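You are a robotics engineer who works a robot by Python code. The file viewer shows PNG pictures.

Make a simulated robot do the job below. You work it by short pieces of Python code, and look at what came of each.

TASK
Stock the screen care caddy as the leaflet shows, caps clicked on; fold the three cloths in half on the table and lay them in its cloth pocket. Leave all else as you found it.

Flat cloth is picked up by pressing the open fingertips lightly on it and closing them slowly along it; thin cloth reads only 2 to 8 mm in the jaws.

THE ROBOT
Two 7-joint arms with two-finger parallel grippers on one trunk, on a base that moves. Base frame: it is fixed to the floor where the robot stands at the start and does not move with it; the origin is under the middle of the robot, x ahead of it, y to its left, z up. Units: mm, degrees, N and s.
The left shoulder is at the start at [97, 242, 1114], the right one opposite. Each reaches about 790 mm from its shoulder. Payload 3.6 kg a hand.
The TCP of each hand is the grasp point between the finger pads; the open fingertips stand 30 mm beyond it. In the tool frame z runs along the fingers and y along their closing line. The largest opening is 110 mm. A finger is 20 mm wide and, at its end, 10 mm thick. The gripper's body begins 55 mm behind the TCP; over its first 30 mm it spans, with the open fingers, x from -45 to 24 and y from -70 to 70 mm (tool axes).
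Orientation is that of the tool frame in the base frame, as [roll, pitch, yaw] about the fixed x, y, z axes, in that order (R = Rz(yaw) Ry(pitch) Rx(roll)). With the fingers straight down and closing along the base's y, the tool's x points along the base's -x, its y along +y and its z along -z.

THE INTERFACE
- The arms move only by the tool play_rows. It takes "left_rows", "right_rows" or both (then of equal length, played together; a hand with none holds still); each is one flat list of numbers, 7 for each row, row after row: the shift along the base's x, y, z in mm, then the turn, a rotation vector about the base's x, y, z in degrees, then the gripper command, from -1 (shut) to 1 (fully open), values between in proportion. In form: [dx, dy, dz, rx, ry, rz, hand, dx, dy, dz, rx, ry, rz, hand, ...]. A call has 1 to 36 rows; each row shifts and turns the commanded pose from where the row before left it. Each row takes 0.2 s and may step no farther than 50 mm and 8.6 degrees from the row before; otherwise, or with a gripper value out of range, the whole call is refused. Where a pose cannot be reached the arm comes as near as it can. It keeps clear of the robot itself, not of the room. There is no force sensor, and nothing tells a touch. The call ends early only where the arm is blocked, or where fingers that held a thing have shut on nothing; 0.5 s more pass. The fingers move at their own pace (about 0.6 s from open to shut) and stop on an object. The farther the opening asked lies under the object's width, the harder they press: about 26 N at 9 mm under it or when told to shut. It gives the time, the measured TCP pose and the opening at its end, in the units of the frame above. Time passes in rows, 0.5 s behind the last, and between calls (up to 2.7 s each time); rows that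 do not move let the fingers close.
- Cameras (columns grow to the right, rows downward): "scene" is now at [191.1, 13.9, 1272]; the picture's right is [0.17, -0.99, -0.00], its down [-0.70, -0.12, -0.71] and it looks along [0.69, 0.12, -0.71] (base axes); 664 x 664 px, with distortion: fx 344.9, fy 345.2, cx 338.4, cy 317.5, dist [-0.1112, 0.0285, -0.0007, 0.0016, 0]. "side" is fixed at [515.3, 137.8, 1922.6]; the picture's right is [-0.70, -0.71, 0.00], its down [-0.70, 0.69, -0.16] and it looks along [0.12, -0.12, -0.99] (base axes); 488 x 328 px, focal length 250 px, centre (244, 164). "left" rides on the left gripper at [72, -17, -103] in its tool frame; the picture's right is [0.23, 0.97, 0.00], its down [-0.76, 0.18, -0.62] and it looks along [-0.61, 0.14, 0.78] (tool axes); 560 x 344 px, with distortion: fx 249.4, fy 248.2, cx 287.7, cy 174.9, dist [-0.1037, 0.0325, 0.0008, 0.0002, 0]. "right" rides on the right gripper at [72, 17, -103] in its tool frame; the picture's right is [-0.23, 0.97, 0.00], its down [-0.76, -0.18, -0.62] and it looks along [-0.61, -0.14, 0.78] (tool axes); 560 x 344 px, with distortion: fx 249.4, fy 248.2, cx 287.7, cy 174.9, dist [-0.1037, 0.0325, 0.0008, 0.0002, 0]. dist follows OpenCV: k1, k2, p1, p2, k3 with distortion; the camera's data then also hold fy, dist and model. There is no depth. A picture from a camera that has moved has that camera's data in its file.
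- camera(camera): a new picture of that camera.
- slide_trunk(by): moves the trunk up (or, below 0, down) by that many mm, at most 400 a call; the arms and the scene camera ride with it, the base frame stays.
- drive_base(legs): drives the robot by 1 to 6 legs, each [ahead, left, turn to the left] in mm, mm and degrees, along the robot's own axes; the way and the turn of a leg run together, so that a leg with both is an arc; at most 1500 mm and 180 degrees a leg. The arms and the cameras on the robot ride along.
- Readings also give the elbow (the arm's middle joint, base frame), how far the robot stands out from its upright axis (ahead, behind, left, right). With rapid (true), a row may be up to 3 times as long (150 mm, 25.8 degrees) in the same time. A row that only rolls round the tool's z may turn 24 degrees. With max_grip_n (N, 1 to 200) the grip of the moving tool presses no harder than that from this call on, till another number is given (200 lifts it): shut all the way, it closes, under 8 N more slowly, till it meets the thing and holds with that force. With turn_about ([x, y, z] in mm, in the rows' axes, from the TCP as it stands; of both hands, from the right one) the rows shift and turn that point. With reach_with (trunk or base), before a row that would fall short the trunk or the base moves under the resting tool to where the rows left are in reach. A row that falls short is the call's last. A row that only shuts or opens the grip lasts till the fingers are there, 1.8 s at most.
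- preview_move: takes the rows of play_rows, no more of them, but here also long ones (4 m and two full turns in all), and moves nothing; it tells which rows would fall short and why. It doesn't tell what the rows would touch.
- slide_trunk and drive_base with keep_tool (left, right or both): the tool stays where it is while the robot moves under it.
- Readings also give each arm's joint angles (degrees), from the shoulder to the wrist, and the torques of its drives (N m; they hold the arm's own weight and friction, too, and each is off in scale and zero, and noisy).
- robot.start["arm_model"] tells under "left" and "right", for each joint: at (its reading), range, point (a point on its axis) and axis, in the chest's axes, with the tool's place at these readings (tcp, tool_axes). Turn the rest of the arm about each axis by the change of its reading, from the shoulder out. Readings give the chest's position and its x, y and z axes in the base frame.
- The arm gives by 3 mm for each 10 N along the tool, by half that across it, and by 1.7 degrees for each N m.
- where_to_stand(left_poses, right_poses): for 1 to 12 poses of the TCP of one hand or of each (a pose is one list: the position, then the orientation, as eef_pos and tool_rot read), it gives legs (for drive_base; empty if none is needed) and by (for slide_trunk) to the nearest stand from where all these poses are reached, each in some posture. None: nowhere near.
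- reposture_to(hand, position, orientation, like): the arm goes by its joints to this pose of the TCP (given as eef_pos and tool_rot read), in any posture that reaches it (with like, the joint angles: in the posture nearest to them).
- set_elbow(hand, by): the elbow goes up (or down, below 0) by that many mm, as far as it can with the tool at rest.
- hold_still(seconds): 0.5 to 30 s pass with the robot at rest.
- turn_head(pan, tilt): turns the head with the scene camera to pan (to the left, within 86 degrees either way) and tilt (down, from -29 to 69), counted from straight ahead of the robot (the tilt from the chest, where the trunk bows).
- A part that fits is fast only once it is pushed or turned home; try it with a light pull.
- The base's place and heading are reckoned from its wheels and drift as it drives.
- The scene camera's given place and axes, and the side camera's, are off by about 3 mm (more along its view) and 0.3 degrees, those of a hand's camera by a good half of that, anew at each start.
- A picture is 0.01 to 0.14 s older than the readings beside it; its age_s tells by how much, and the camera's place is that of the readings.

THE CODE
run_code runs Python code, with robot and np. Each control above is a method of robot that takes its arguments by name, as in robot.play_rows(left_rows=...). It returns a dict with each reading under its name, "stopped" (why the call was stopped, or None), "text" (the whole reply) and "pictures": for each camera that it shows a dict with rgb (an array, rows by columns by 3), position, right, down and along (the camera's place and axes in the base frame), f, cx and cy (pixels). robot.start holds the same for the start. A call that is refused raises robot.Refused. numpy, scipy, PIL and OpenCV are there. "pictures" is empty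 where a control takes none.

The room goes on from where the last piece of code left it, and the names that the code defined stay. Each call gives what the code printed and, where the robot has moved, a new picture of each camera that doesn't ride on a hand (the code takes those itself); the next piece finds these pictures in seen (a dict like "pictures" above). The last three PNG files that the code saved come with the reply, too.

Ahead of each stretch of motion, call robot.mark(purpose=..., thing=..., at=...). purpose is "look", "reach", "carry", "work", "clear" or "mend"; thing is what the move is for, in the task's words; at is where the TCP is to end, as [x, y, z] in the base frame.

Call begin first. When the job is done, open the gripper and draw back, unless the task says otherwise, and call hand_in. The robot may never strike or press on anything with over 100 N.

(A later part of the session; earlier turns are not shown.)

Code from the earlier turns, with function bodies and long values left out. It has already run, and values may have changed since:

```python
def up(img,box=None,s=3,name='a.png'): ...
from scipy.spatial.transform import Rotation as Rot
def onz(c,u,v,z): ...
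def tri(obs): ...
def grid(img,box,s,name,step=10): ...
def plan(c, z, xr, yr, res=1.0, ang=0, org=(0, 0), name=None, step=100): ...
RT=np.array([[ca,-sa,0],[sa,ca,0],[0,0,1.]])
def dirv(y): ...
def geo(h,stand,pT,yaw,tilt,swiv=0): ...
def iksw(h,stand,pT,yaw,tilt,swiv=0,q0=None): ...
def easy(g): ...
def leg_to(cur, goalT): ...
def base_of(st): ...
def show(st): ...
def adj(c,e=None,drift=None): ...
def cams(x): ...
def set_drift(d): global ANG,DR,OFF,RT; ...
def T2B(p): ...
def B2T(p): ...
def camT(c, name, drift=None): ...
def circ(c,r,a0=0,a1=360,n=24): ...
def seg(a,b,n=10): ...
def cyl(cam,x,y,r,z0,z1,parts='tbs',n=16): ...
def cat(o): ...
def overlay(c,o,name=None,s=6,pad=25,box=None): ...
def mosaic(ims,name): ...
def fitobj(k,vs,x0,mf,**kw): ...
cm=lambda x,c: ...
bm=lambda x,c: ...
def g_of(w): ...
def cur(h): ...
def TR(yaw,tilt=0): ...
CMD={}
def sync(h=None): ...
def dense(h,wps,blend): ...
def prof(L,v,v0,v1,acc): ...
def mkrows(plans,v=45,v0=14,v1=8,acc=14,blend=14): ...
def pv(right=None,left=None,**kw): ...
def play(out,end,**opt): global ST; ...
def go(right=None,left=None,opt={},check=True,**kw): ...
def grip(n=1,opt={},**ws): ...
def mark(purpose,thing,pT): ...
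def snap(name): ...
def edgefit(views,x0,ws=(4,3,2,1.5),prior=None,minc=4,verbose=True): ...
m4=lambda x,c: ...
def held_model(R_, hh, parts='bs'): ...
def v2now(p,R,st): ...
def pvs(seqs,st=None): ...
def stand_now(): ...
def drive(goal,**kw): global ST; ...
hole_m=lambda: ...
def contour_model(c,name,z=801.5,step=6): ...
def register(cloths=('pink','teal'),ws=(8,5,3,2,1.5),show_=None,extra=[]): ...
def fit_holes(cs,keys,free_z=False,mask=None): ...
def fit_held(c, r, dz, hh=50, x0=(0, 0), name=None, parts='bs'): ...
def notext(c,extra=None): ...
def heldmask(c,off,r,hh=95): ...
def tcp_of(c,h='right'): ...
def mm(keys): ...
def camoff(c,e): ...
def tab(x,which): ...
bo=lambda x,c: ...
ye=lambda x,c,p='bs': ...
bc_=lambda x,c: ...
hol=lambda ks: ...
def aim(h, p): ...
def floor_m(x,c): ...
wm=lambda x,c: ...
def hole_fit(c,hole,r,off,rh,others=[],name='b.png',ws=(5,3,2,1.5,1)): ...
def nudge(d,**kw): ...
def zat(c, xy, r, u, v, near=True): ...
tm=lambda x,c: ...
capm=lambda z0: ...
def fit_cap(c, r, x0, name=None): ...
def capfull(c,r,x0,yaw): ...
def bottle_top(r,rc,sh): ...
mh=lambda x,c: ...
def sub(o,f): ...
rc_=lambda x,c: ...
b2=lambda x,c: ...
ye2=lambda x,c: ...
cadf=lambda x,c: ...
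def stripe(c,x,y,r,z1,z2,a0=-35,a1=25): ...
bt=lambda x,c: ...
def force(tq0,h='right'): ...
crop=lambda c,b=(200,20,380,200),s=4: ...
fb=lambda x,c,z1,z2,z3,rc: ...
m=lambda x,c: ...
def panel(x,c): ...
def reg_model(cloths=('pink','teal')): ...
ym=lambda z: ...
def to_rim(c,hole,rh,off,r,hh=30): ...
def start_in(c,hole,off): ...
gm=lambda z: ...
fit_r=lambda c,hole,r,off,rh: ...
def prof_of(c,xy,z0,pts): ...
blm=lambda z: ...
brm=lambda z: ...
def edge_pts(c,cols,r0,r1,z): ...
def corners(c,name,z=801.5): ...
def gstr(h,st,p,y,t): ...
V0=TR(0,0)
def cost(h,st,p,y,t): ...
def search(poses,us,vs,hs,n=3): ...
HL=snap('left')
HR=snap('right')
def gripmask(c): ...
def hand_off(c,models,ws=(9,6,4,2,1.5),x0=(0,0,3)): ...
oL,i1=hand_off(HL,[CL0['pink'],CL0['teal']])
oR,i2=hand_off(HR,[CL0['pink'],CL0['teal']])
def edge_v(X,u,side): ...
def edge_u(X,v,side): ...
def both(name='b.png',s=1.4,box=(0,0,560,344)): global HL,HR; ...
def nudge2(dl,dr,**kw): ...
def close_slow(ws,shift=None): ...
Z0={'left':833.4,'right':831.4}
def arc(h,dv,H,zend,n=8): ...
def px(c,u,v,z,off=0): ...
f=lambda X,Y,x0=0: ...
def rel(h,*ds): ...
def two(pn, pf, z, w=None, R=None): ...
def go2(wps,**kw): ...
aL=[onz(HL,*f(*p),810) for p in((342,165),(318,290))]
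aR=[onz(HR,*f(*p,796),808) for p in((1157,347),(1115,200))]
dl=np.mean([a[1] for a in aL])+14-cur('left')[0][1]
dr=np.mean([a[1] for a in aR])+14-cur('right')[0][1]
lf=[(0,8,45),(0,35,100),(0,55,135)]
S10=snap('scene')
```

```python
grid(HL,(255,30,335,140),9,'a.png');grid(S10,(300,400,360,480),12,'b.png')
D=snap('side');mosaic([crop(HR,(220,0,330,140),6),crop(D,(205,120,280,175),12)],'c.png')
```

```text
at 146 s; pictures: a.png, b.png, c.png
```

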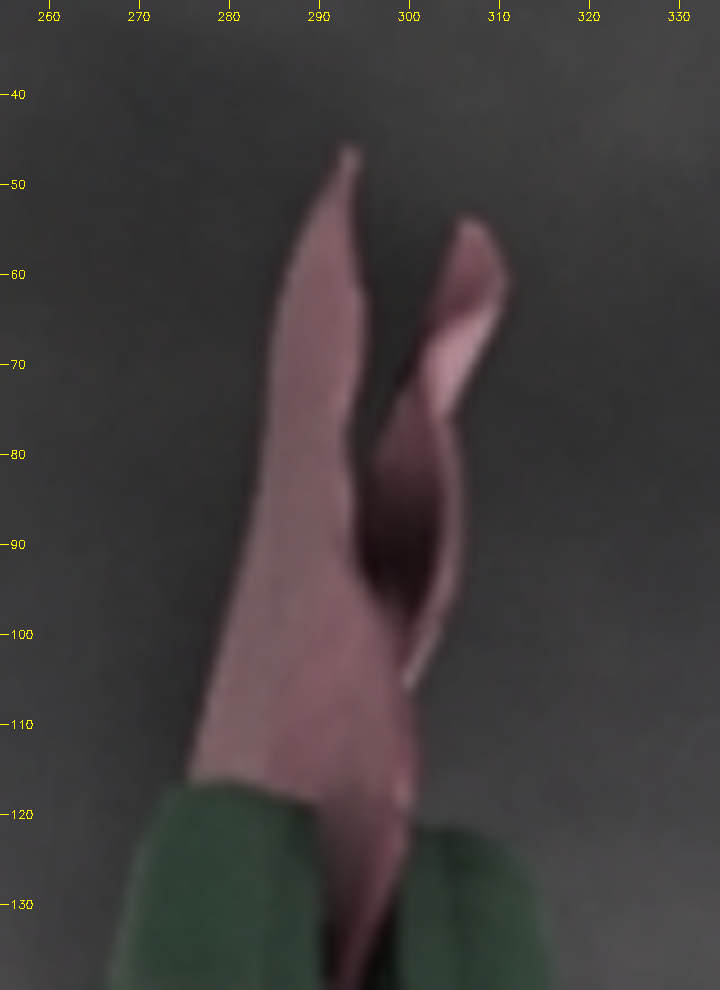

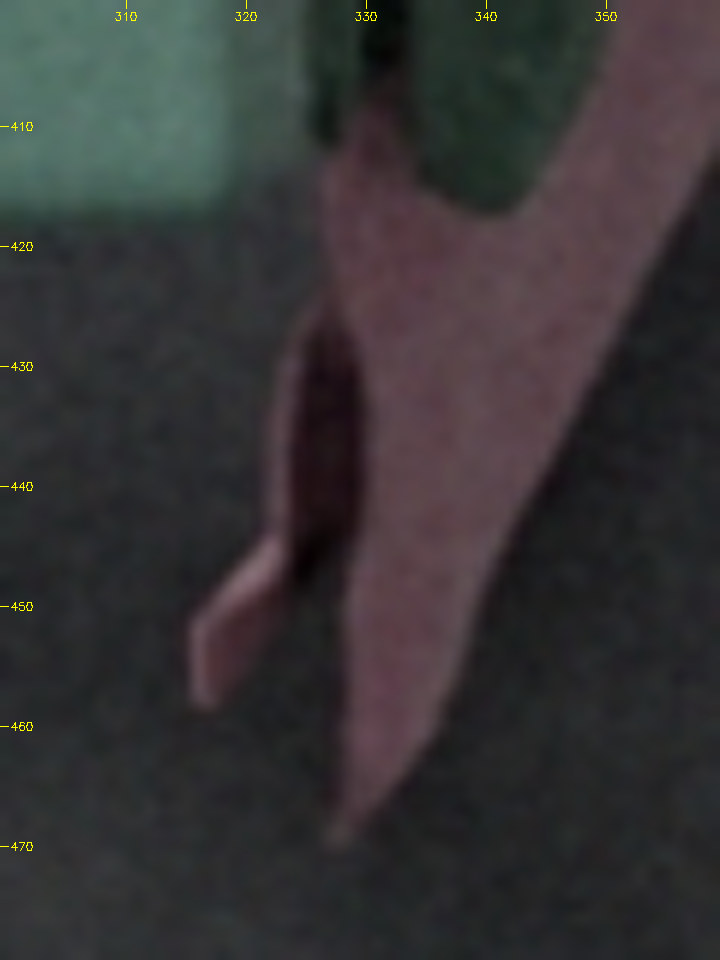

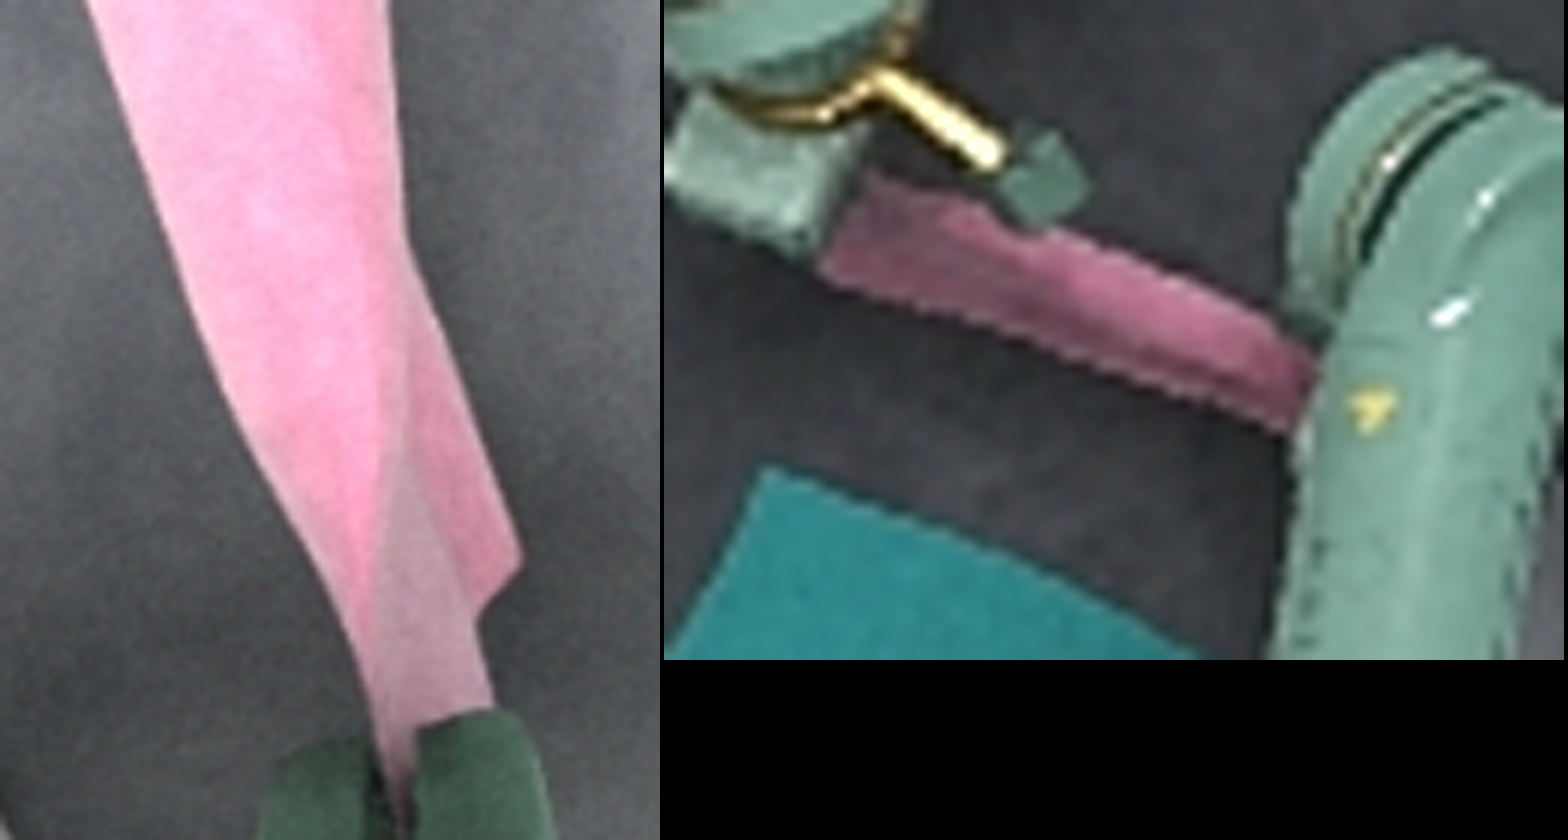

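```python
HLc=dict(HL);HLc['position']=HL['position']-oL
print(tri([(HLc,293.3,46),(S10,327.5,469.7)]),tri([(HLc,306.5,54),(S10,316.5,458)]),tri([(HLc,311,61),(S10,315.5,452)]),tri([(HLc,303,76),(S10,322.5,444.5)]))
print([onz(D,*p,825) for p in((218,142),(240,149),(257,156))])
print(cur('left')[0]-oL,cur('right')[0]-oR)
```

```text
(array([ 479.34, -317.8 ,  836.84]), [0.2, 0.2]) (array([ 475.47, -307.88,  872.51]), [1.8, 1.8]) (array([ 478.5 , -304.64,  879.73]), [1.2, 1.2]) (array([ 489.49, -308.08,  882.76]), [1.1, 1.1])
[array([ 736.4 , -304.95,  825.  ]), array([ 632.08, -310.9 ,  825.  ]), array([ 549.54, -308.68,  825.  ])]
[ 511.51 -316.83  966.11] [ 718.06 -318.27  965.03]
at 146 s; pictures: none, as the robot has not moved
```

```python
mark('work','pink cloth',[708,-460,840])
ly=[(-3,-18,100),(-7,-60,52),(-10,-105,20),(-10,-145,8)]
go(left=rel('left',*ly),right=rel('right',*ly),v=22,v0=10,v1=6,acc=7,blend=8)
both(s=1.42)
S11=snap('scene');_=plan(S11,804,(440,800),(-560,-240),0.45,0,name='a.png',step=50)
```

```text
right 12 rows; at [ 707.57 -464.13  839.3 ] err [-0.66  0.09 -0.1 ] rot err [-0.1  -0.1  -0.22] w 2.9 q [ 107.   32. -111.   97. -113.   84. -123.] elb [ 635. -729. 1123.]
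left 12 rows; at [ 508.2  -458.92  841.6 ] err [0.31 0.86 0.2 ] rot err [-0.1   0.2  -0.22] w 3.9 q [  98.   -4. -101.  105.  112.  -97.  122.] elb [ 494. -174. 1083.]
at 149 s; pictures: scene, side, b.png, a.png
```

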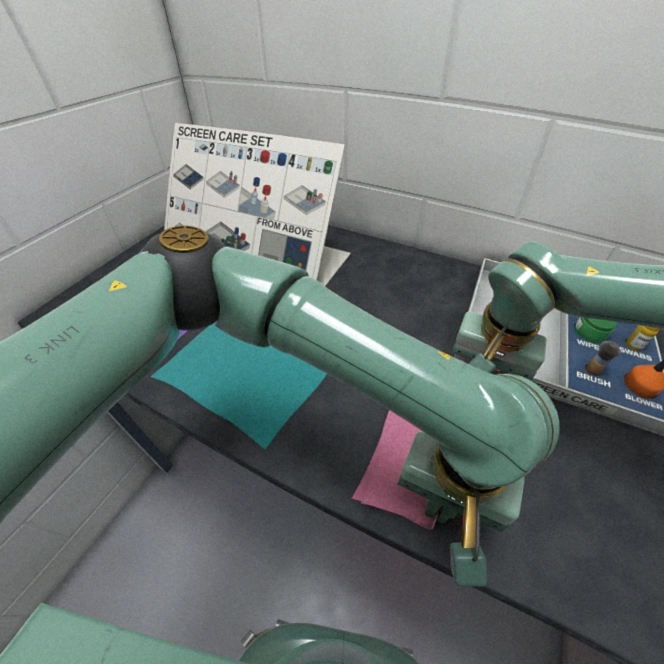

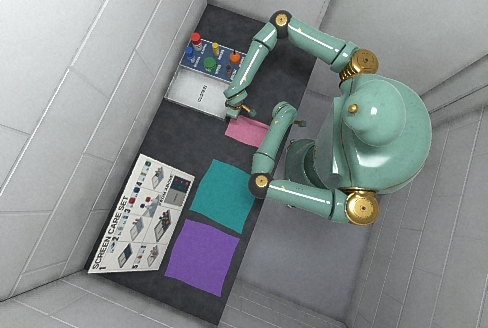

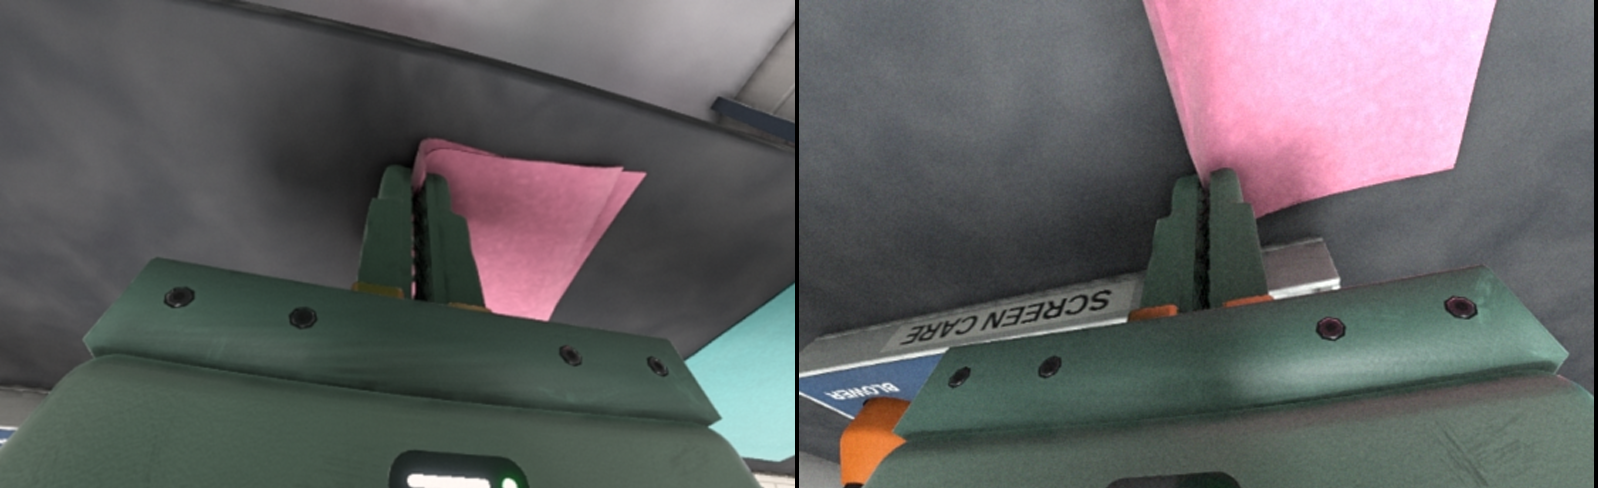

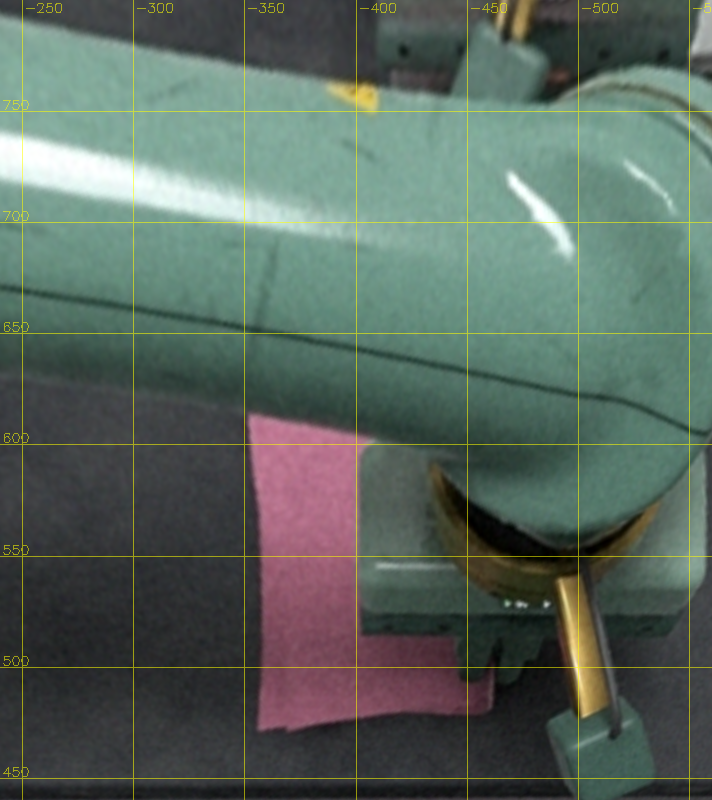

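```python
mark('clear','pink cloth',[708,-470,850])
def rows_both(lst):
    out={h:np.array([[*(RT@np.array(d,float)),0,0,0,g_of(w)] for d,w in lst],float) for h in('left','right')}
    s=np.sum([d for d,w in lst],0);return play(out,{h:(CMD[h][0]+s,CMD[h][1]) for h in out})
rows_both([((0,-3,0),14),((0,-5,3),28),((0,-3,7),36)])
both(s=2.4,box=(130,20,460,220))
```

```text
left 3 rows; at [ 508.09 -470.62  852.3 ] err [0.21 0.16 0.9 ] rot err [-0.    0.1   0.18] w 36.3 q [  99.   -6. -100.  103.  114.  -97.  123.] elb [ 496. -186. 1091.]
right 3 rows; at [ 708.   -475.84  849.7 ] err [-0.23 -0.62  0.3 ] rot err [-0.1   0.   -0.22] w 36.3 q [ 108.   34. -111.   98. -113.   85. -124.] elb [ 633. -741. 1129.]
at 150 s; pictures: scene, side, b.png
```

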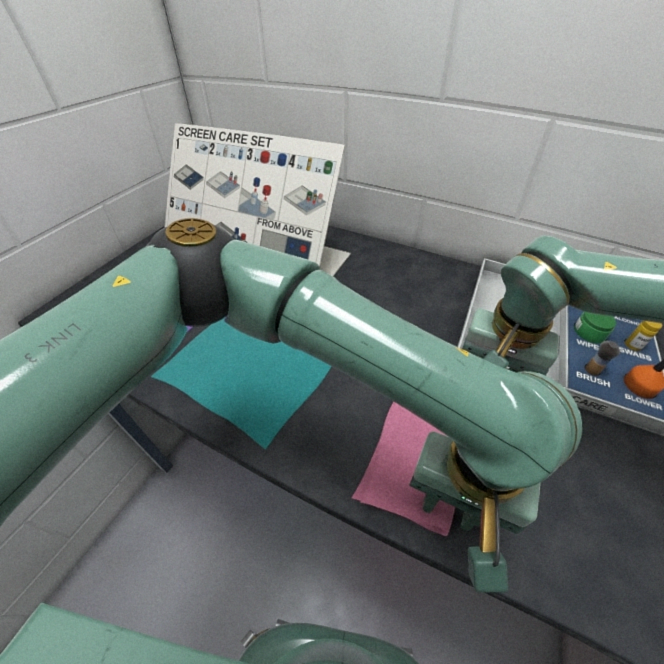

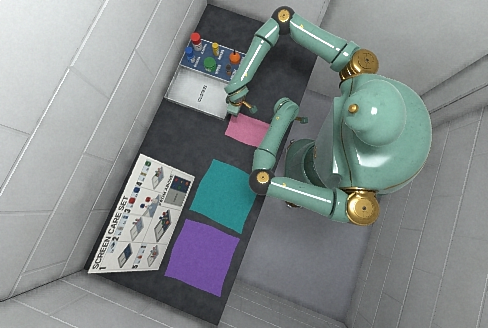

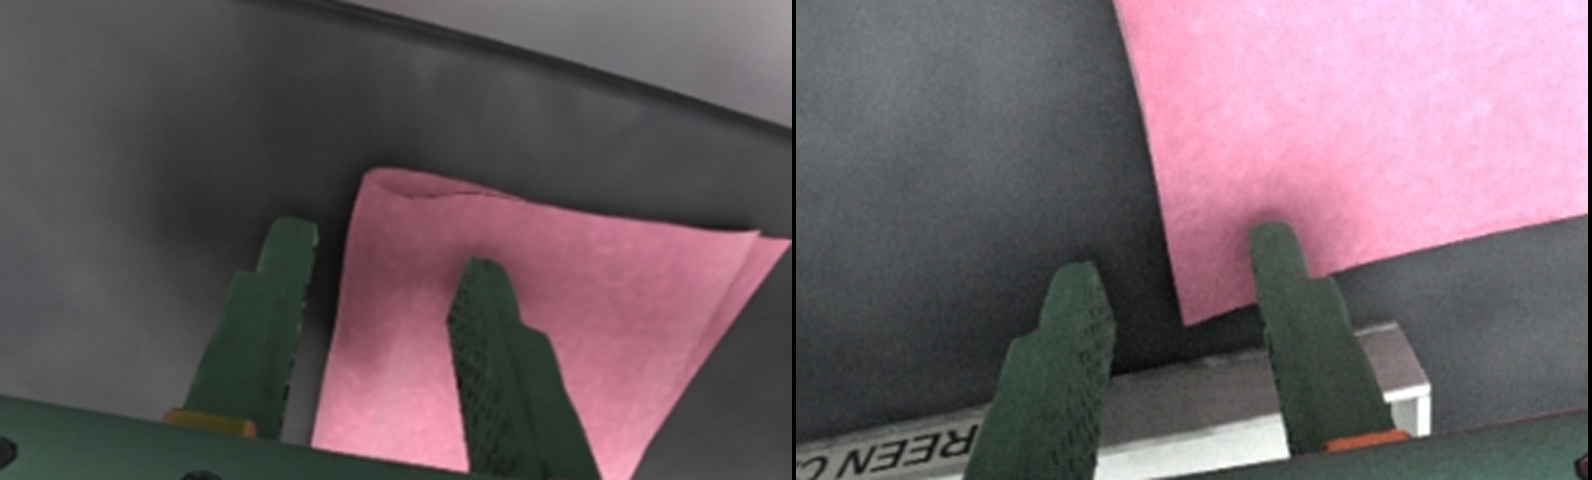

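```python
ST=robot.hold_still(seconds=0.6)
aL=[onz(HL,*f(*p),808) for p in((362,180),(335,310))];aR=[onz(HR,*f(*p,796),804) for p in((1186,325),(1165,215))]
print('apex L',aL,'tcp',cur('left')[0],'apex R',aR,'tcp',cur('right')[0])
def rollR(deg,R=None): return Rot.from_euler('x',deg,degrees=True).as_matrix()@(V0 if R is None else R)
Vr=rollR(3.0)
tL=np.array([aL[0][0]+21,np.mean([a[1] for a in aL])+11-1.6,Z0['left']-1.7]);tR=np.array([aR[0][0]-23,np.mean([a[1] for a in aR])+11-1.6,Z0['right']-1.7]);print(tL,tR)
mark('reach','pink cloth fold',tR)
go(left=[(tL+[0,0,12],Vr,g_of(32)),(tL,Vr)],right=[(tR+[0,0,12],Vr,g_of(32)),(tR,Vr)],v=9,v0=9,v1=3,acc=5,blend=2,check=False)
both('a.png',s=2.4,box=(130,20,460,220))
```

```text
apex L [array([ 489.87, -477.93,  808.  ]), array([ 529.99, -477.19,  808.  ])] tcp [ 508.13 -470.53  852.  ] apex R [array([ 735.28, -479.44,  804.  ]), array([ 699.33, -477.02,  804.  ])] tcp [ 708.3  -475.65  849.3 ]
[ 510.87 -468.16  831.7 ] [ 712.28 -468.83  829.7 ]
right 5 rows; at [ 712.   -468.53  831.1 ] err [-0.28  0.3   1.4 ] rot err [-0.2   0.   -0.22] w 33.4 q [ 105.   34. -110.   96. -113.   81. -124.] elb [ 634. -740. 1114.]
left 5 rows; at [ 510.82 -467.54  833.3 ] err [-0.05  0.62  1.6 ] rot err [-0.    0.1   0.18] w 33.4 q [  98.   -8. -103.  100.  114.  -98.  123.] elb [ 495. -195. 1085.]
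at 152 s; pictures: scene, side, a.png
```

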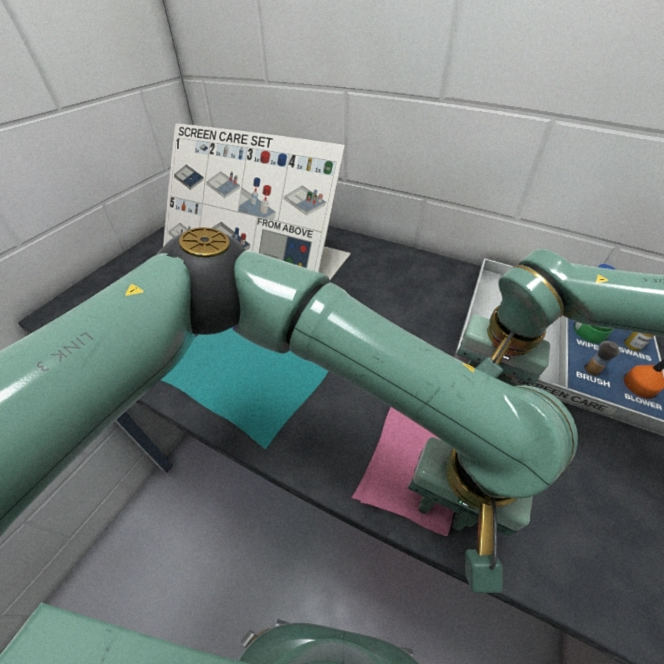

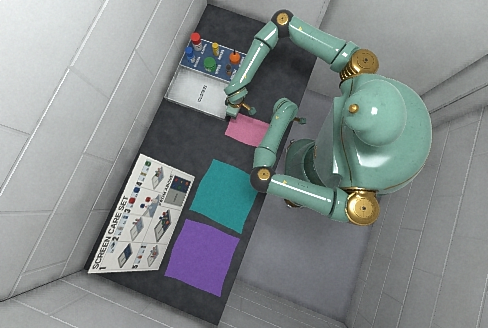

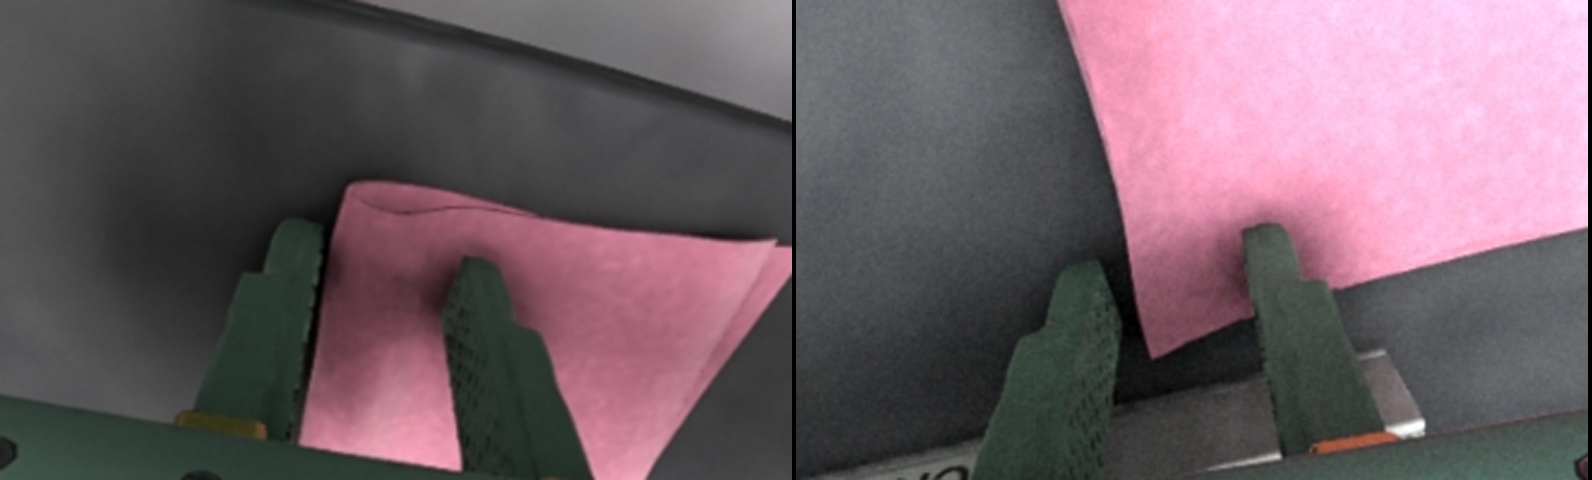

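```python
rows_both([((0,3.0,0),27),((0,3,0),21),((0,3,0),15),((0,3,0),9),((0,3,0.3),0),((0,0,0),0)])
both(s=2.4,box=(130,20,460,220))
```

```text
left 6 rows; at [ 510.38 -453.55  833.9 ] err [-0.49 -0.39  1.9 ] rot err [-0.4  -0.    0.08] w 11.1 q [  99.   -5. -103.  103.  113.  -97.  122.] elb [ 494. -180. 1086.]
right 6 rows; at [ 710.9  -454.79  832.2 ] err [-1.38 -0.96  2.2 ] rot err [-0.3   0.   -0.22] w 4.0 q [ 105.   32. -110.   95. -113.   82. -123.] elb [ 636. -727. 1114.]
at 153 s; pictures: scene, side, b.png
```

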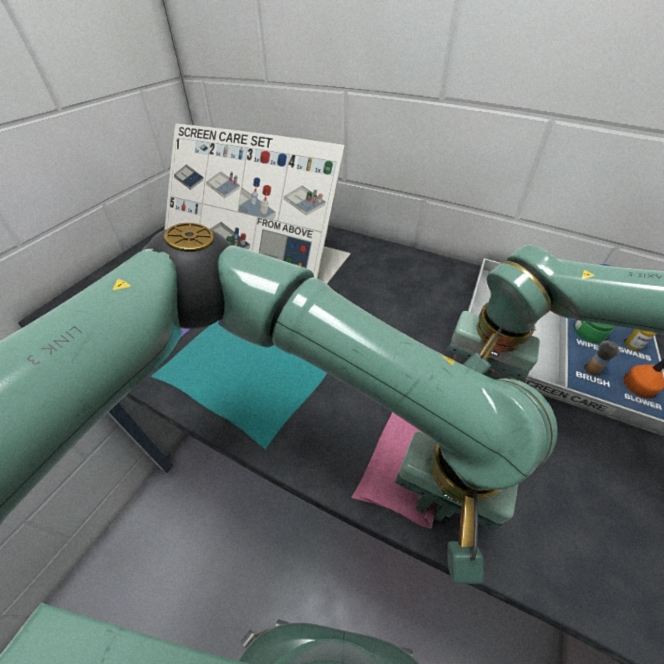

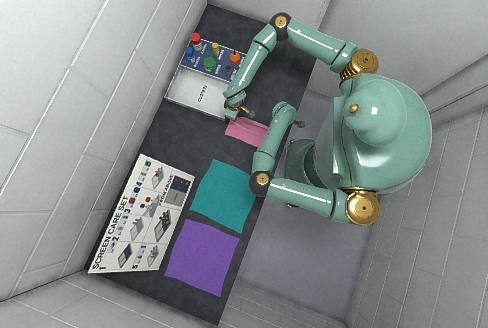

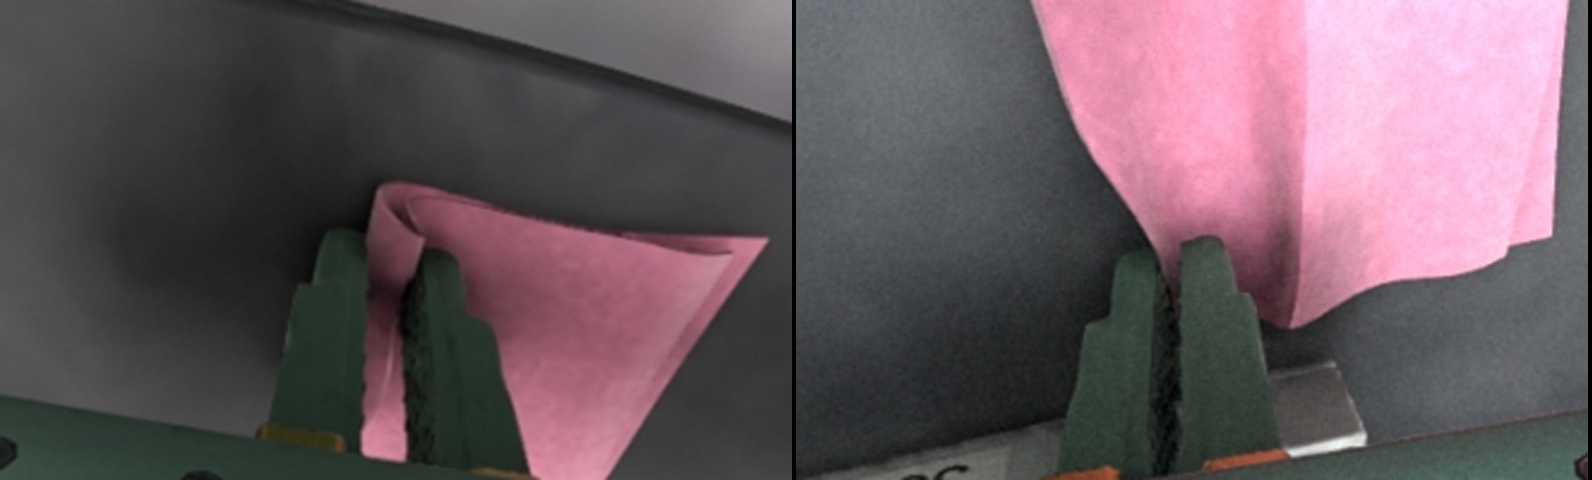

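```python
mark('carry','pink cloth',[975,-445,845])
lf=[(0,4,60),(6,0,160)]
L_=rel('left',*lf);R_=rel('right',*lf)
go(left=[(L_[0][0],V0),(L_[1][0],V0)],right=[(R_[0][0],V0),(R_[1][0],V0)],v=30,v0=8,v1=8,acc=8,blend=8)
both(s=1.42)
S12=snap('scene');D=snap('side')
mosaic([crop(HL,(240,20,350,150),5),crop(S12,(400,330,560,540),3.1),crop(D,(200,90,300,160),7)],'a.png')
```

```text
right 9 rows; at [ 718.1  -453.73  991.1 ] err [-0.18  0.1  -0.3 ] rot err [ 0.    0.1  -0.12] w 2.9 q [ 123.   30. -107.   93. -103.  100. -135.] elb [ 621. -725. 1206.]
left 9 rows; at [ 516.79 -452.8   993.1 ] err [-0.08  0.36 -0.3 ] rot err [-0.2   0.1  -0.02] w 8.1 q [ 117.   -2.  -89.  104.  137. -105.  122.] elb [ 483. -165. 1193.]
at 157 s; pictures: scene, side, b.png, a.png
```

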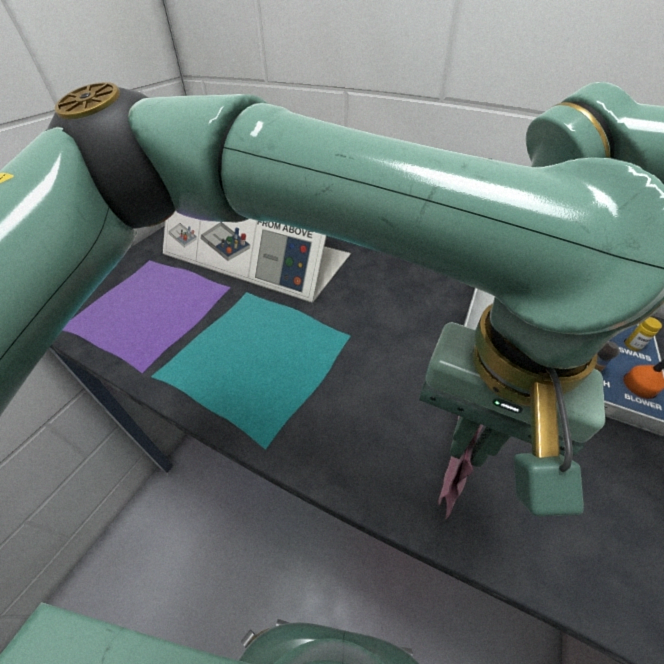

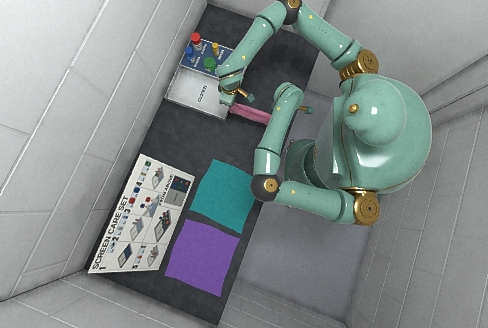

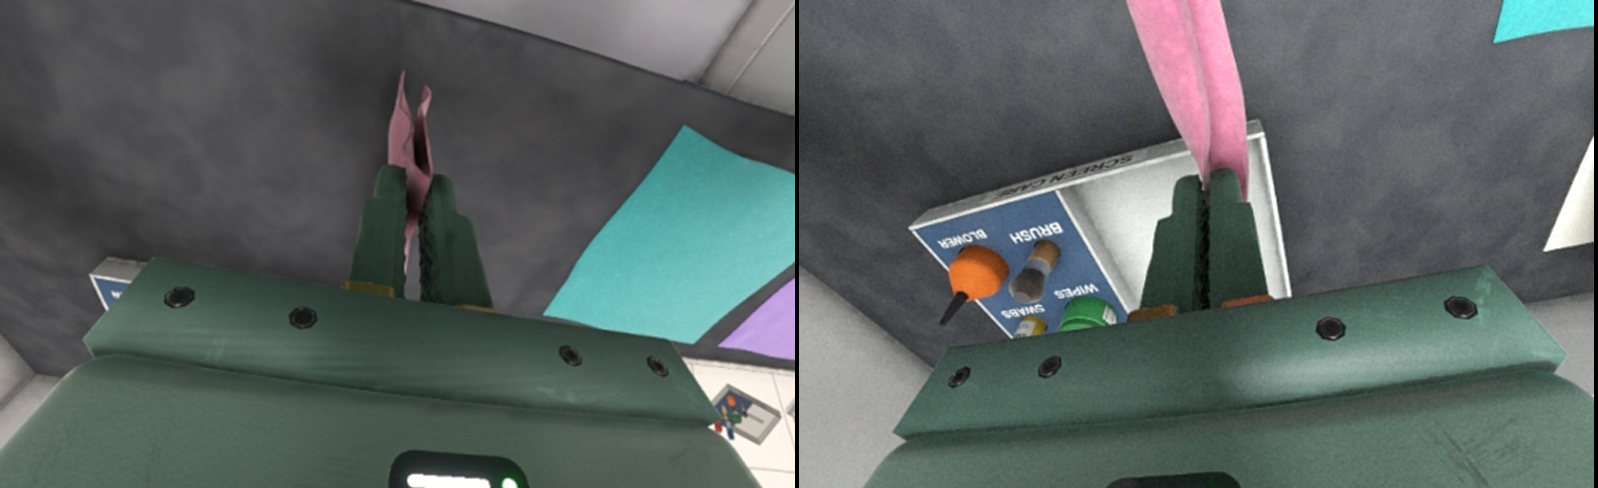

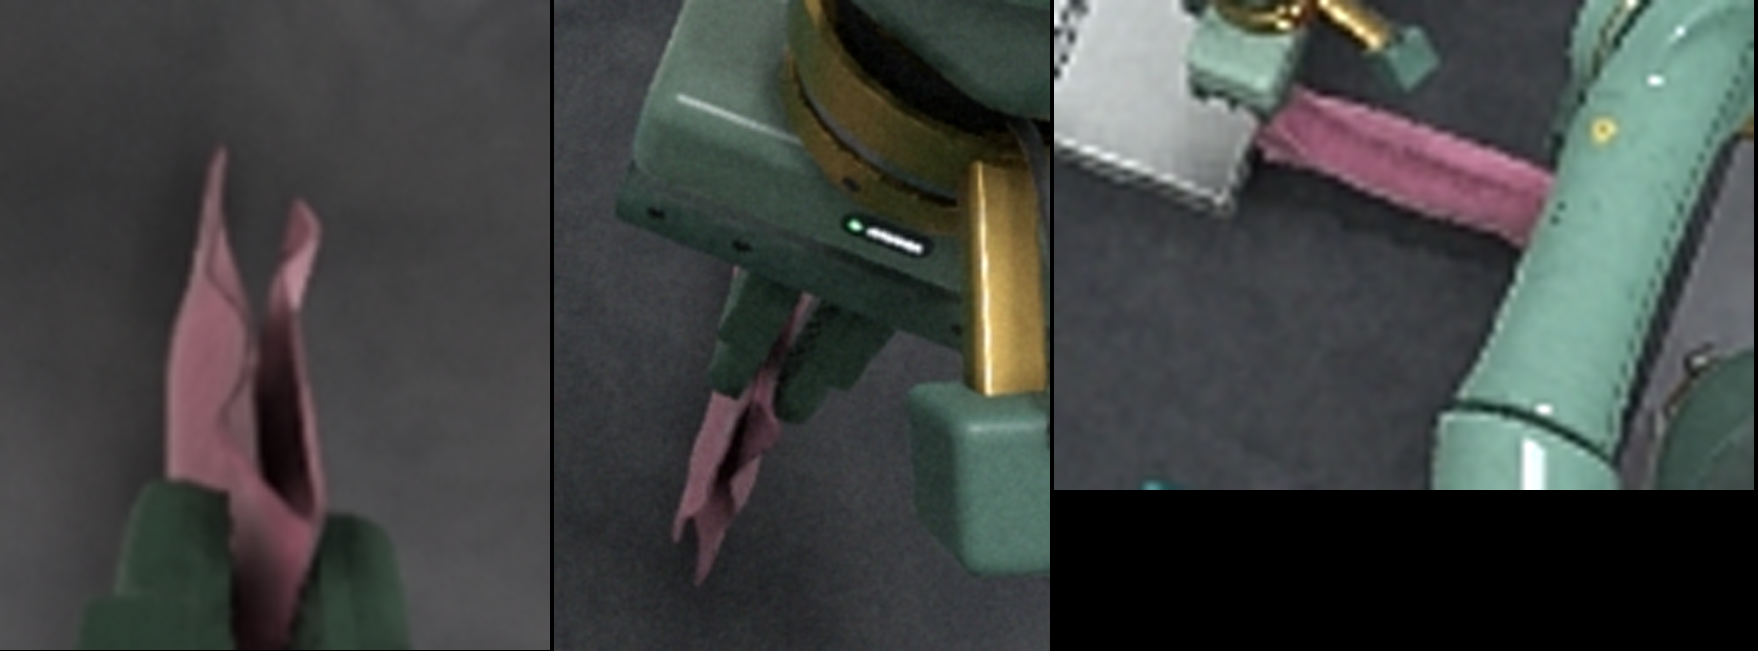

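```python
import inspect
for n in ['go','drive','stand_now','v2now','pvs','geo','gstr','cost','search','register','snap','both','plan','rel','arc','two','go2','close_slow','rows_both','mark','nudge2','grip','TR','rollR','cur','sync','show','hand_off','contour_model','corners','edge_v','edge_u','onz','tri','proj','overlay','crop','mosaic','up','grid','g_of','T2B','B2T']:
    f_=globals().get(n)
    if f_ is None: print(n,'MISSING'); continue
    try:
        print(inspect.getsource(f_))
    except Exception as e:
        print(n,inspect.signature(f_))
show(ST)
print(stand_now())
```

```text
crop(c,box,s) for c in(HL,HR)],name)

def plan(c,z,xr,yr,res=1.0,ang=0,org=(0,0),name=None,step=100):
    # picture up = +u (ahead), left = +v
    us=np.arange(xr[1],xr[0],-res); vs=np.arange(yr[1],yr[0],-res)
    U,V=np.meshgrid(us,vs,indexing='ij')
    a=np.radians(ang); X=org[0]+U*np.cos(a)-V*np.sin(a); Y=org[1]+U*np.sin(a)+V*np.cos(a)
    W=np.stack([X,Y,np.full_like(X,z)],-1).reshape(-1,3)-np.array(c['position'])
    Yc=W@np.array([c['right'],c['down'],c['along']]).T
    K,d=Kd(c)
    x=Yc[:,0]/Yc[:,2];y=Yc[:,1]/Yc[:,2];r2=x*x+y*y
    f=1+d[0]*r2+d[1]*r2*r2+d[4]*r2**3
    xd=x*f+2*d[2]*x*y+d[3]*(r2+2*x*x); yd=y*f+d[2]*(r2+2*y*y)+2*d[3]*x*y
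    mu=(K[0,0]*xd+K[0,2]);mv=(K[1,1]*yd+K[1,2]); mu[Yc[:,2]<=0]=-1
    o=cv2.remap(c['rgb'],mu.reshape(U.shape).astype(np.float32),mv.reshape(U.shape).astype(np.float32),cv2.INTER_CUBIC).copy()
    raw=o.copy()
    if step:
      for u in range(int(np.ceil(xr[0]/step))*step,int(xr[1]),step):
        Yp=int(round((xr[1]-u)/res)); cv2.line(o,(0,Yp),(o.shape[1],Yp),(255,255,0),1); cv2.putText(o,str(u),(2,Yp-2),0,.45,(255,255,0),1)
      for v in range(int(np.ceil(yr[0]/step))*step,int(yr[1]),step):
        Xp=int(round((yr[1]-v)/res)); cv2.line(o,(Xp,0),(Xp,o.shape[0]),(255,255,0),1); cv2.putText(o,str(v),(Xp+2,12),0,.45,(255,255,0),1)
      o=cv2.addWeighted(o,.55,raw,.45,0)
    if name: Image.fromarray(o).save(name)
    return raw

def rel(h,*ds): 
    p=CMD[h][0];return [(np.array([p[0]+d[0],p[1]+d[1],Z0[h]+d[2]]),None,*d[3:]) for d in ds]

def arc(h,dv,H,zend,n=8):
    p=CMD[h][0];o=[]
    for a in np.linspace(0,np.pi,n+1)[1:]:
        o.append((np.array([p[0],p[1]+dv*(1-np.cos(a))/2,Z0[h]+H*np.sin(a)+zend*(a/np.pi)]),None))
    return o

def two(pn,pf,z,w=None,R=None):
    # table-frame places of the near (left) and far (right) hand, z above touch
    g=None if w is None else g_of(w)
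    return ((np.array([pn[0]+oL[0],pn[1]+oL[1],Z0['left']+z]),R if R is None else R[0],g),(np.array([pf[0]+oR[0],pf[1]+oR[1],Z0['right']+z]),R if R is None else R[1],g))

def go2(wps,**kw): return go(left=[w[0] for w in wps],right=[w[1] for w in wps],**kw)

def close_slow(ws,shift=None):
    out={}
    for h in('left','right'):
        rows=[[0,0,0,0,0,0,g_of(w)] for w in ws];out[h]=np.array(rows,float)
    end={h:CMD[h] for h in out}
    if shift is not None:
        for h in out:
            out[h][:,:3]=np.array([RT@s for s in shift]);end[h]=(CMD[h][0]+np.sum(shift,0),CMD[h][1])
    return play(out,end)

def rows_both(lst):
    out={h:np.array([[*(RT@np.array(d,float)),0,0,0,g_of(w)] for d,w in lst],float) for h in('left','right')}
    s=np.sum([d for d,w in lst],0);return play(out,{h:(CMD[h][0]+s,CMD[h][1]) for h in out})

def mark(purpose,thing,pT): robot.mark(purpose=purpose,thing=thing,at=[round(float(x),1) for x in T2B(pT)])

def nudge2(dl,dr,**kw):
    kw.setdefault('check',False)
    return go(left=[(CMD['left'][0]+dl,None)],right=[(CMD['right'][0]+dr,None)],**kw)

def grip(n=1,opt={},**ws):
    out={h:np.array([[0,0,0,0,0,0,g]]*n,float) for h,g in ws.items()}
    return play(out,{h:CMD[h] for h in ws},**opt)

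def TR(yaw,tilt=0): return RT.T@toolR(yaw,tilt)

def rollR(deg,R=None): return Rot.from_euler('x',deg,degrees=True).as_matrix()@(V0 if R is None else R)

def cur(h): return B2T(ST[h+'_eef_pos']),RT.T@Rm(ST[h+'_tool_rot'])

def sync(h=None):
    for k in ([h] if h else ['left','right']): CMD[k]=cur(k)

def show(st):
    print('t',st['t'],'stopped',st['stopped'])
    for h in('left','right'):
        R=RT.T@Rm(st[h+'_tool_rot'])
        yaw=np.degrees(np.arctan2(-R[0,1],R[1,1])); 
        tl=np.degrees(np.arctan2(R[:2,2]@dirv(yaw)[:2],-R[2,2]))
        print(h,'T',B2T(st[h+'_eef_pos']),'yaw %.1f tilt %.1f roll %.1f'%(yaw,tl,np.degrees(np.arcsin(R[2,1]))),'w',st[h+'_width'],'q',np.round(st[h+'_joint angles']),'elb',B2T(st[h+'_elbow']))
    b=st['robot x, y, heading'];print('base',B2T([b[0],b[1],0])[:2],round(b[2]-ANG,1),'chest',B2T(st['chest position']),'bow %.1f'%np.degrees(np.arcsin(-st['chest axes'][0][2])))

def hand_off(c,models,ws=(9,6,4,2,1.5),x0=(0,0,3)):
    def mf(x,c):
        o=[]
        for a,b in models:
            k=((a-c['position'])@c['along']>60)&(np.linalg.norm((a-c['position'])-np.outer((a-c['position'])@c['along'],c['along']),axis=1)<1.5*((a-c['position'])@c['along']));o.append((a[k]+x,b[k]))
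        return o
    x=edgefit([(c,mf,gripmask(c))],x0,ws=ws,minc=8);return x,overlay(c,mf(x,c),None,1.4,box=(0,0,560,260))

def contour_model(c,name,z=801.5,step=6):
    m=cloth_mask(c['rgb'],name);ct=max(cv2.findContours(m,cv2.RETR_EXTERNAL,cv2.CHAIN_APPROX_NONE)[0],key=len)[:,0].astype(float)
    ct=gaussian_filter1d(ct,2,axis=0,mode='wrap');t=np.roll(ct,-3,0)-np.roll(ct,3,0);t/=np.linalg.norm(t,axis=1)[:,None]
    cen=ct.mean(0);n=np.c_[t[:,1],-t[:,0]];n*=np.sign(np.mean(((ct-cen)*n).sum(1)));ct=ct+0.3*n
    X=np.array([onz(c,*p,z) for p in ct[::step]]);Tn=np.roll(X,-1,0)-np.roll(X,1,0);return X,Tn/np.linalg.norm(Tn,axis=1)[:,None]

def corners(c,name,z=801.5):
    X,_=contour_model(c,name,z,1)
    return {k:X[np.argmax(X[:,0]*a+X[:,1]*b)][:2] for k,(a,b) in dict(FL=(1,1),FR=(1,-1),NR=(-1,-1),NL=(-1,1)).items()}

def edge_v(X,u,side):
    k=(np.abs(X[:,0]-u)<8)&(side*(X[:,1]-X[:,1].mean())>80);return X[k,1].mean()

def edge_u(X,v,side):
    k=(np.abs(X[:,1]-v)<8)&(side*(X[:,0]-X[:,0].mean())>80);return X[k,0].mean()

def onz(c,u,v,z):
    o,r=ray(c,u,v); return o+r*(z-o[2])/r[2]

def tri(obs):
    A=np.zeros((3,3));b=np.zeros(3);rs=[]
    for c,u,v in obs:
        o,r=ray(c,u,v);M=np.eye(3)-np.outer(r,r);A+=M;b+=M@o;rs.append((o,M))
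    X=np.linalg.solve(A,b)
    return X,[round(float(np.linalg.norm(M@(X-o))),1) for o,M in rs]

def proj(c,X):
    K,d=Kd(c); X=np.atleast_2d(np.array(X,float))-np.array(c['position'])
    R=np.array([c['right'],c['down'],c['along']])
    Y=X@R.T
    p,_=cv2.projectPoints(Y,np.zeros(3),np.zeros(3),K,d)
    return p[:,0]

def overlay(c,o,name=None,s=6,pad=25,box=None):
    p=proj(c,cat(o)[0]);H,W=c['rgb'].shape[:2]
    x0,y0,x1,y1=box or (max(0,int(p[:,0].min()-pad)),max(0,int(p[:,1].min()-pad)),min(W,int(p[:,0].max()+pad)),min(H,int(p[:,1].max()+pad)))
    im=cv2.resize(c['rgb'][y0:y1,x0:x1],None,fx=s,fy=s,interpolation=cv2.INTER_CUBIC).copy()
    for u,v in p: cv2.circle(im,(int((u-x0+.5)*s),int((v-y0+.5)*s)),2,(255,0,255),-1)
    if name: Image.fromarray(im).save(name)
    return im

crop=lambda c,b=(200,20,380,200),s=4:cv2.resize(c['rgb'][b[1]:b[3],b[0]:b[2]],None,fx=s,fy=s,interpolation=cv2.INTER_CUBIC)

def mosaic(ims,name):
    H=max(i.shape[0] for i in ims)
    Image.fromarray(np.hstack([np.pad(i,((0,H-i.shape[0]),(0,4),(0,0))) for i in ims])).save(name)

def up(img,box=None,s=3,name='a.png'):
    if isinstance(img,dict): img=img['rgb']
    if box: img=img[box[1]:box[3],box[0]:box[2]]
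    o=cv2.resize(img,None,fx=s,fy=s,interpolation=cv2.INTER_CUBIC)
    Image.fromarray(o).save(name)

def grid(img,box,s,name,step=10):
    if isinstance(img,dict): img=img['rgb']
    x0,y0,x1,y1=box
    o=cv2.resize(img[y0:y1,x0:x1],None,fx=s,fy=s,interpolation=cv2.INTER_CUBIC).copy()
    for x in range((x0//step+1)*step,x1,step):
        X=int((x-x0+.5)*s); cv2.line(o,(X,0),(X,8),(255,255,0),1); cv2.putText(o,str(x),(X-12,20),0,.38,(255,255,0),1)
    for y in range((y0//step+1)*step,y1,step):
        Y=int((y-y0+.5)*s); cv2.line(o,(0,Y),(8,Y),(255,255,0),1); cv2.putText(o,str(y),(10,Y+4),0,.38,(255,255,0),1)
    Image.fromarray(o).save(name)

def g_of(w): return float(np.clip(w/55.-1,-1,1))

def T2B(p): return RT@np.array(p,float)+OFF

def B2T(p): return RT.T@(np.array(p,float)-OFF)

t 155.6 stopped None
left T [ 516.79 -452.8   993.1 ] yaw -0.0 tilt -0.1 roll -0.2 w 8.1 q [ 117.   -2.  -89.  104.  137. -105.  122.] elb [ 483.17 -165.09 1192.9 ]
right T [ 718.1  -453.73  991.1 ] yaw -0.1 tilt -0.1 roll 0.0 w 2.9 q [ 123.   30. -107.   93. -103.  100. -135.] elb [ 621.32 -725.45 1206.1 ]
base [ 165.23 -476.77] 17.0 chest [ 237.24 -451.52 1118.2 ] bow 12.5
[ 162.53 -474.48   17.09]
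at 157 s; pictures: none, as the robot has not moved
```

```python
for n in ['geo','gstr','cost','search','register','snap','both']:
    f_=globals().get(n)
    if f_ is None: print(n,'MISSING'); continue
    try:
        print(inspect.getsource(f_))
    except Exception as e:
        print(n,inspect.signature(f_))
S=snap('scene');D=snap('side');HL=snap('left');HR=snap('right')
up(S,None,1.5,'a.png');up(D,(100,40,420,300),3.2,'b.png');mosaic([HL['rgb'],HR['rgb']],'c.png')
```

```text
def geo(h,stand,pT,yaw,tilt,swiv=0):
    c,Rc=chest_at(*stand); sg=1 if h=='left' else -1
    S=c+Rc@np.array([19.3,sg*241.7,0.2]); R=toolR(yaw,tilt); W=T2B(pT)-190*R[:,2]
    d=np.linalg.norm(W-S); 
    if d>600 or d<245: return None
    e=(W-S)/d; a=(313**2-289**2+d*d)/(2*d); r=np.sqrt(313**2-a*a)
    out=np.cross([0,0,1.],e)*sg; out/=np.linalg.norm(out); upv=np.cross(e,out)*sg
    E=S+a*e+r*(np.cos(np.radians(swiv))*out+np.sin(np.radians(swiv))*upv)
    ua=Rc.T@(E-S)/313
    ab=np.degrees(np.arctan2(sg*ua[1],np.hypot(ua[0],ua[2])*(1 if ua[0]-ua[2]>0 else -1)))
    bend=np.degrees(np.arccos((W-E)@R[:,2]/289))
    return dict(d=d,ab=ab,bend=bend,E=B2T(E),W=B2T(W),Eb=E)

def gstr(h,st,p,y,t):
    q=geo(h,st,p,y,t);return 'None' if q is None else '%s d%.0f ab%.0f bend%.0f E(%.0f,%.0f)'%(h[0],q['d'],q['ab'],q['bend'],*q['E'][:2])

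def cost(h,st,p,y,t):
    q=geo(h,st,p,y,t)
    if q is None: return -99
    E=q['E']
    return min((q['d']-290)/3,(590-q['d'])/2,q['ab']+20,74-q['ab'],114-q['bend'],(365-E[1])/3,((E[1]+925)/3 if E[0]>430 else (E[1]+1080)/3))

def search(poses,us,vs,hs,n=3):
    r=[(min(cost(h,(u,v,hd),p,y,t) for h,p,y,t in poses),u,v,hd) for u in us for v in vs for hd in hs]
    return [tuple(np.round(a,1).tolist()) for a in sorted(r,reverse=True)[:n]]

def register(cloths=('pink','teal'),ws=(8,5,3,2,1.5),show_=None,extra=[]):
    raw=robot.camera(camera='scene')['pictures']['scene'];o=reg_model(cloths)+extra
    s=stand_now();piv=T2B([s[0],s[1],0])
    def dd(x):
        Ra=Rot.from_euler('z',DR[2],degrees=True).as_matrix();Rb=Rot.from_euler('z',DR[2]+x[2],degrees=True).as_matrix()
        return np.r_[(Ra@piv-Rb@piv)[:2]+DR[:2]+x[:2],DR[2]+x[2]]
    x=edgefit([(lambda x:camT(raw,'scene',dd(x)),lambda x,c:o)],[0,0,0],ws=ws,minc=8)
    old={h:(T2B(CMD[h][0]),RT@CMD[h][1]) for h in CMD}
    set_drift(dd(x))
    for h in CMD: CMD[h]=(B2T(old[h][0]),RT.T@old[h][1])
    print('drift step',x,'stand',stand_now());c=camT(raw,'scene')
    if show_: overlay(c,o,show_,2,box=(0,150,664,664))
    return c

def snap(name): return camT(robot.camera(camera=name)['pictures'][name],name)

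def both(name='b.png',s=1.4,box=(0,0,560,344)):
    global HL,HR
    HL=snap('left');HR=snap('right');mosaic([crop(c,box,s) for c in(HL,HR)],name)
at 157 s; pictures: a.png, b.png, c.png
```

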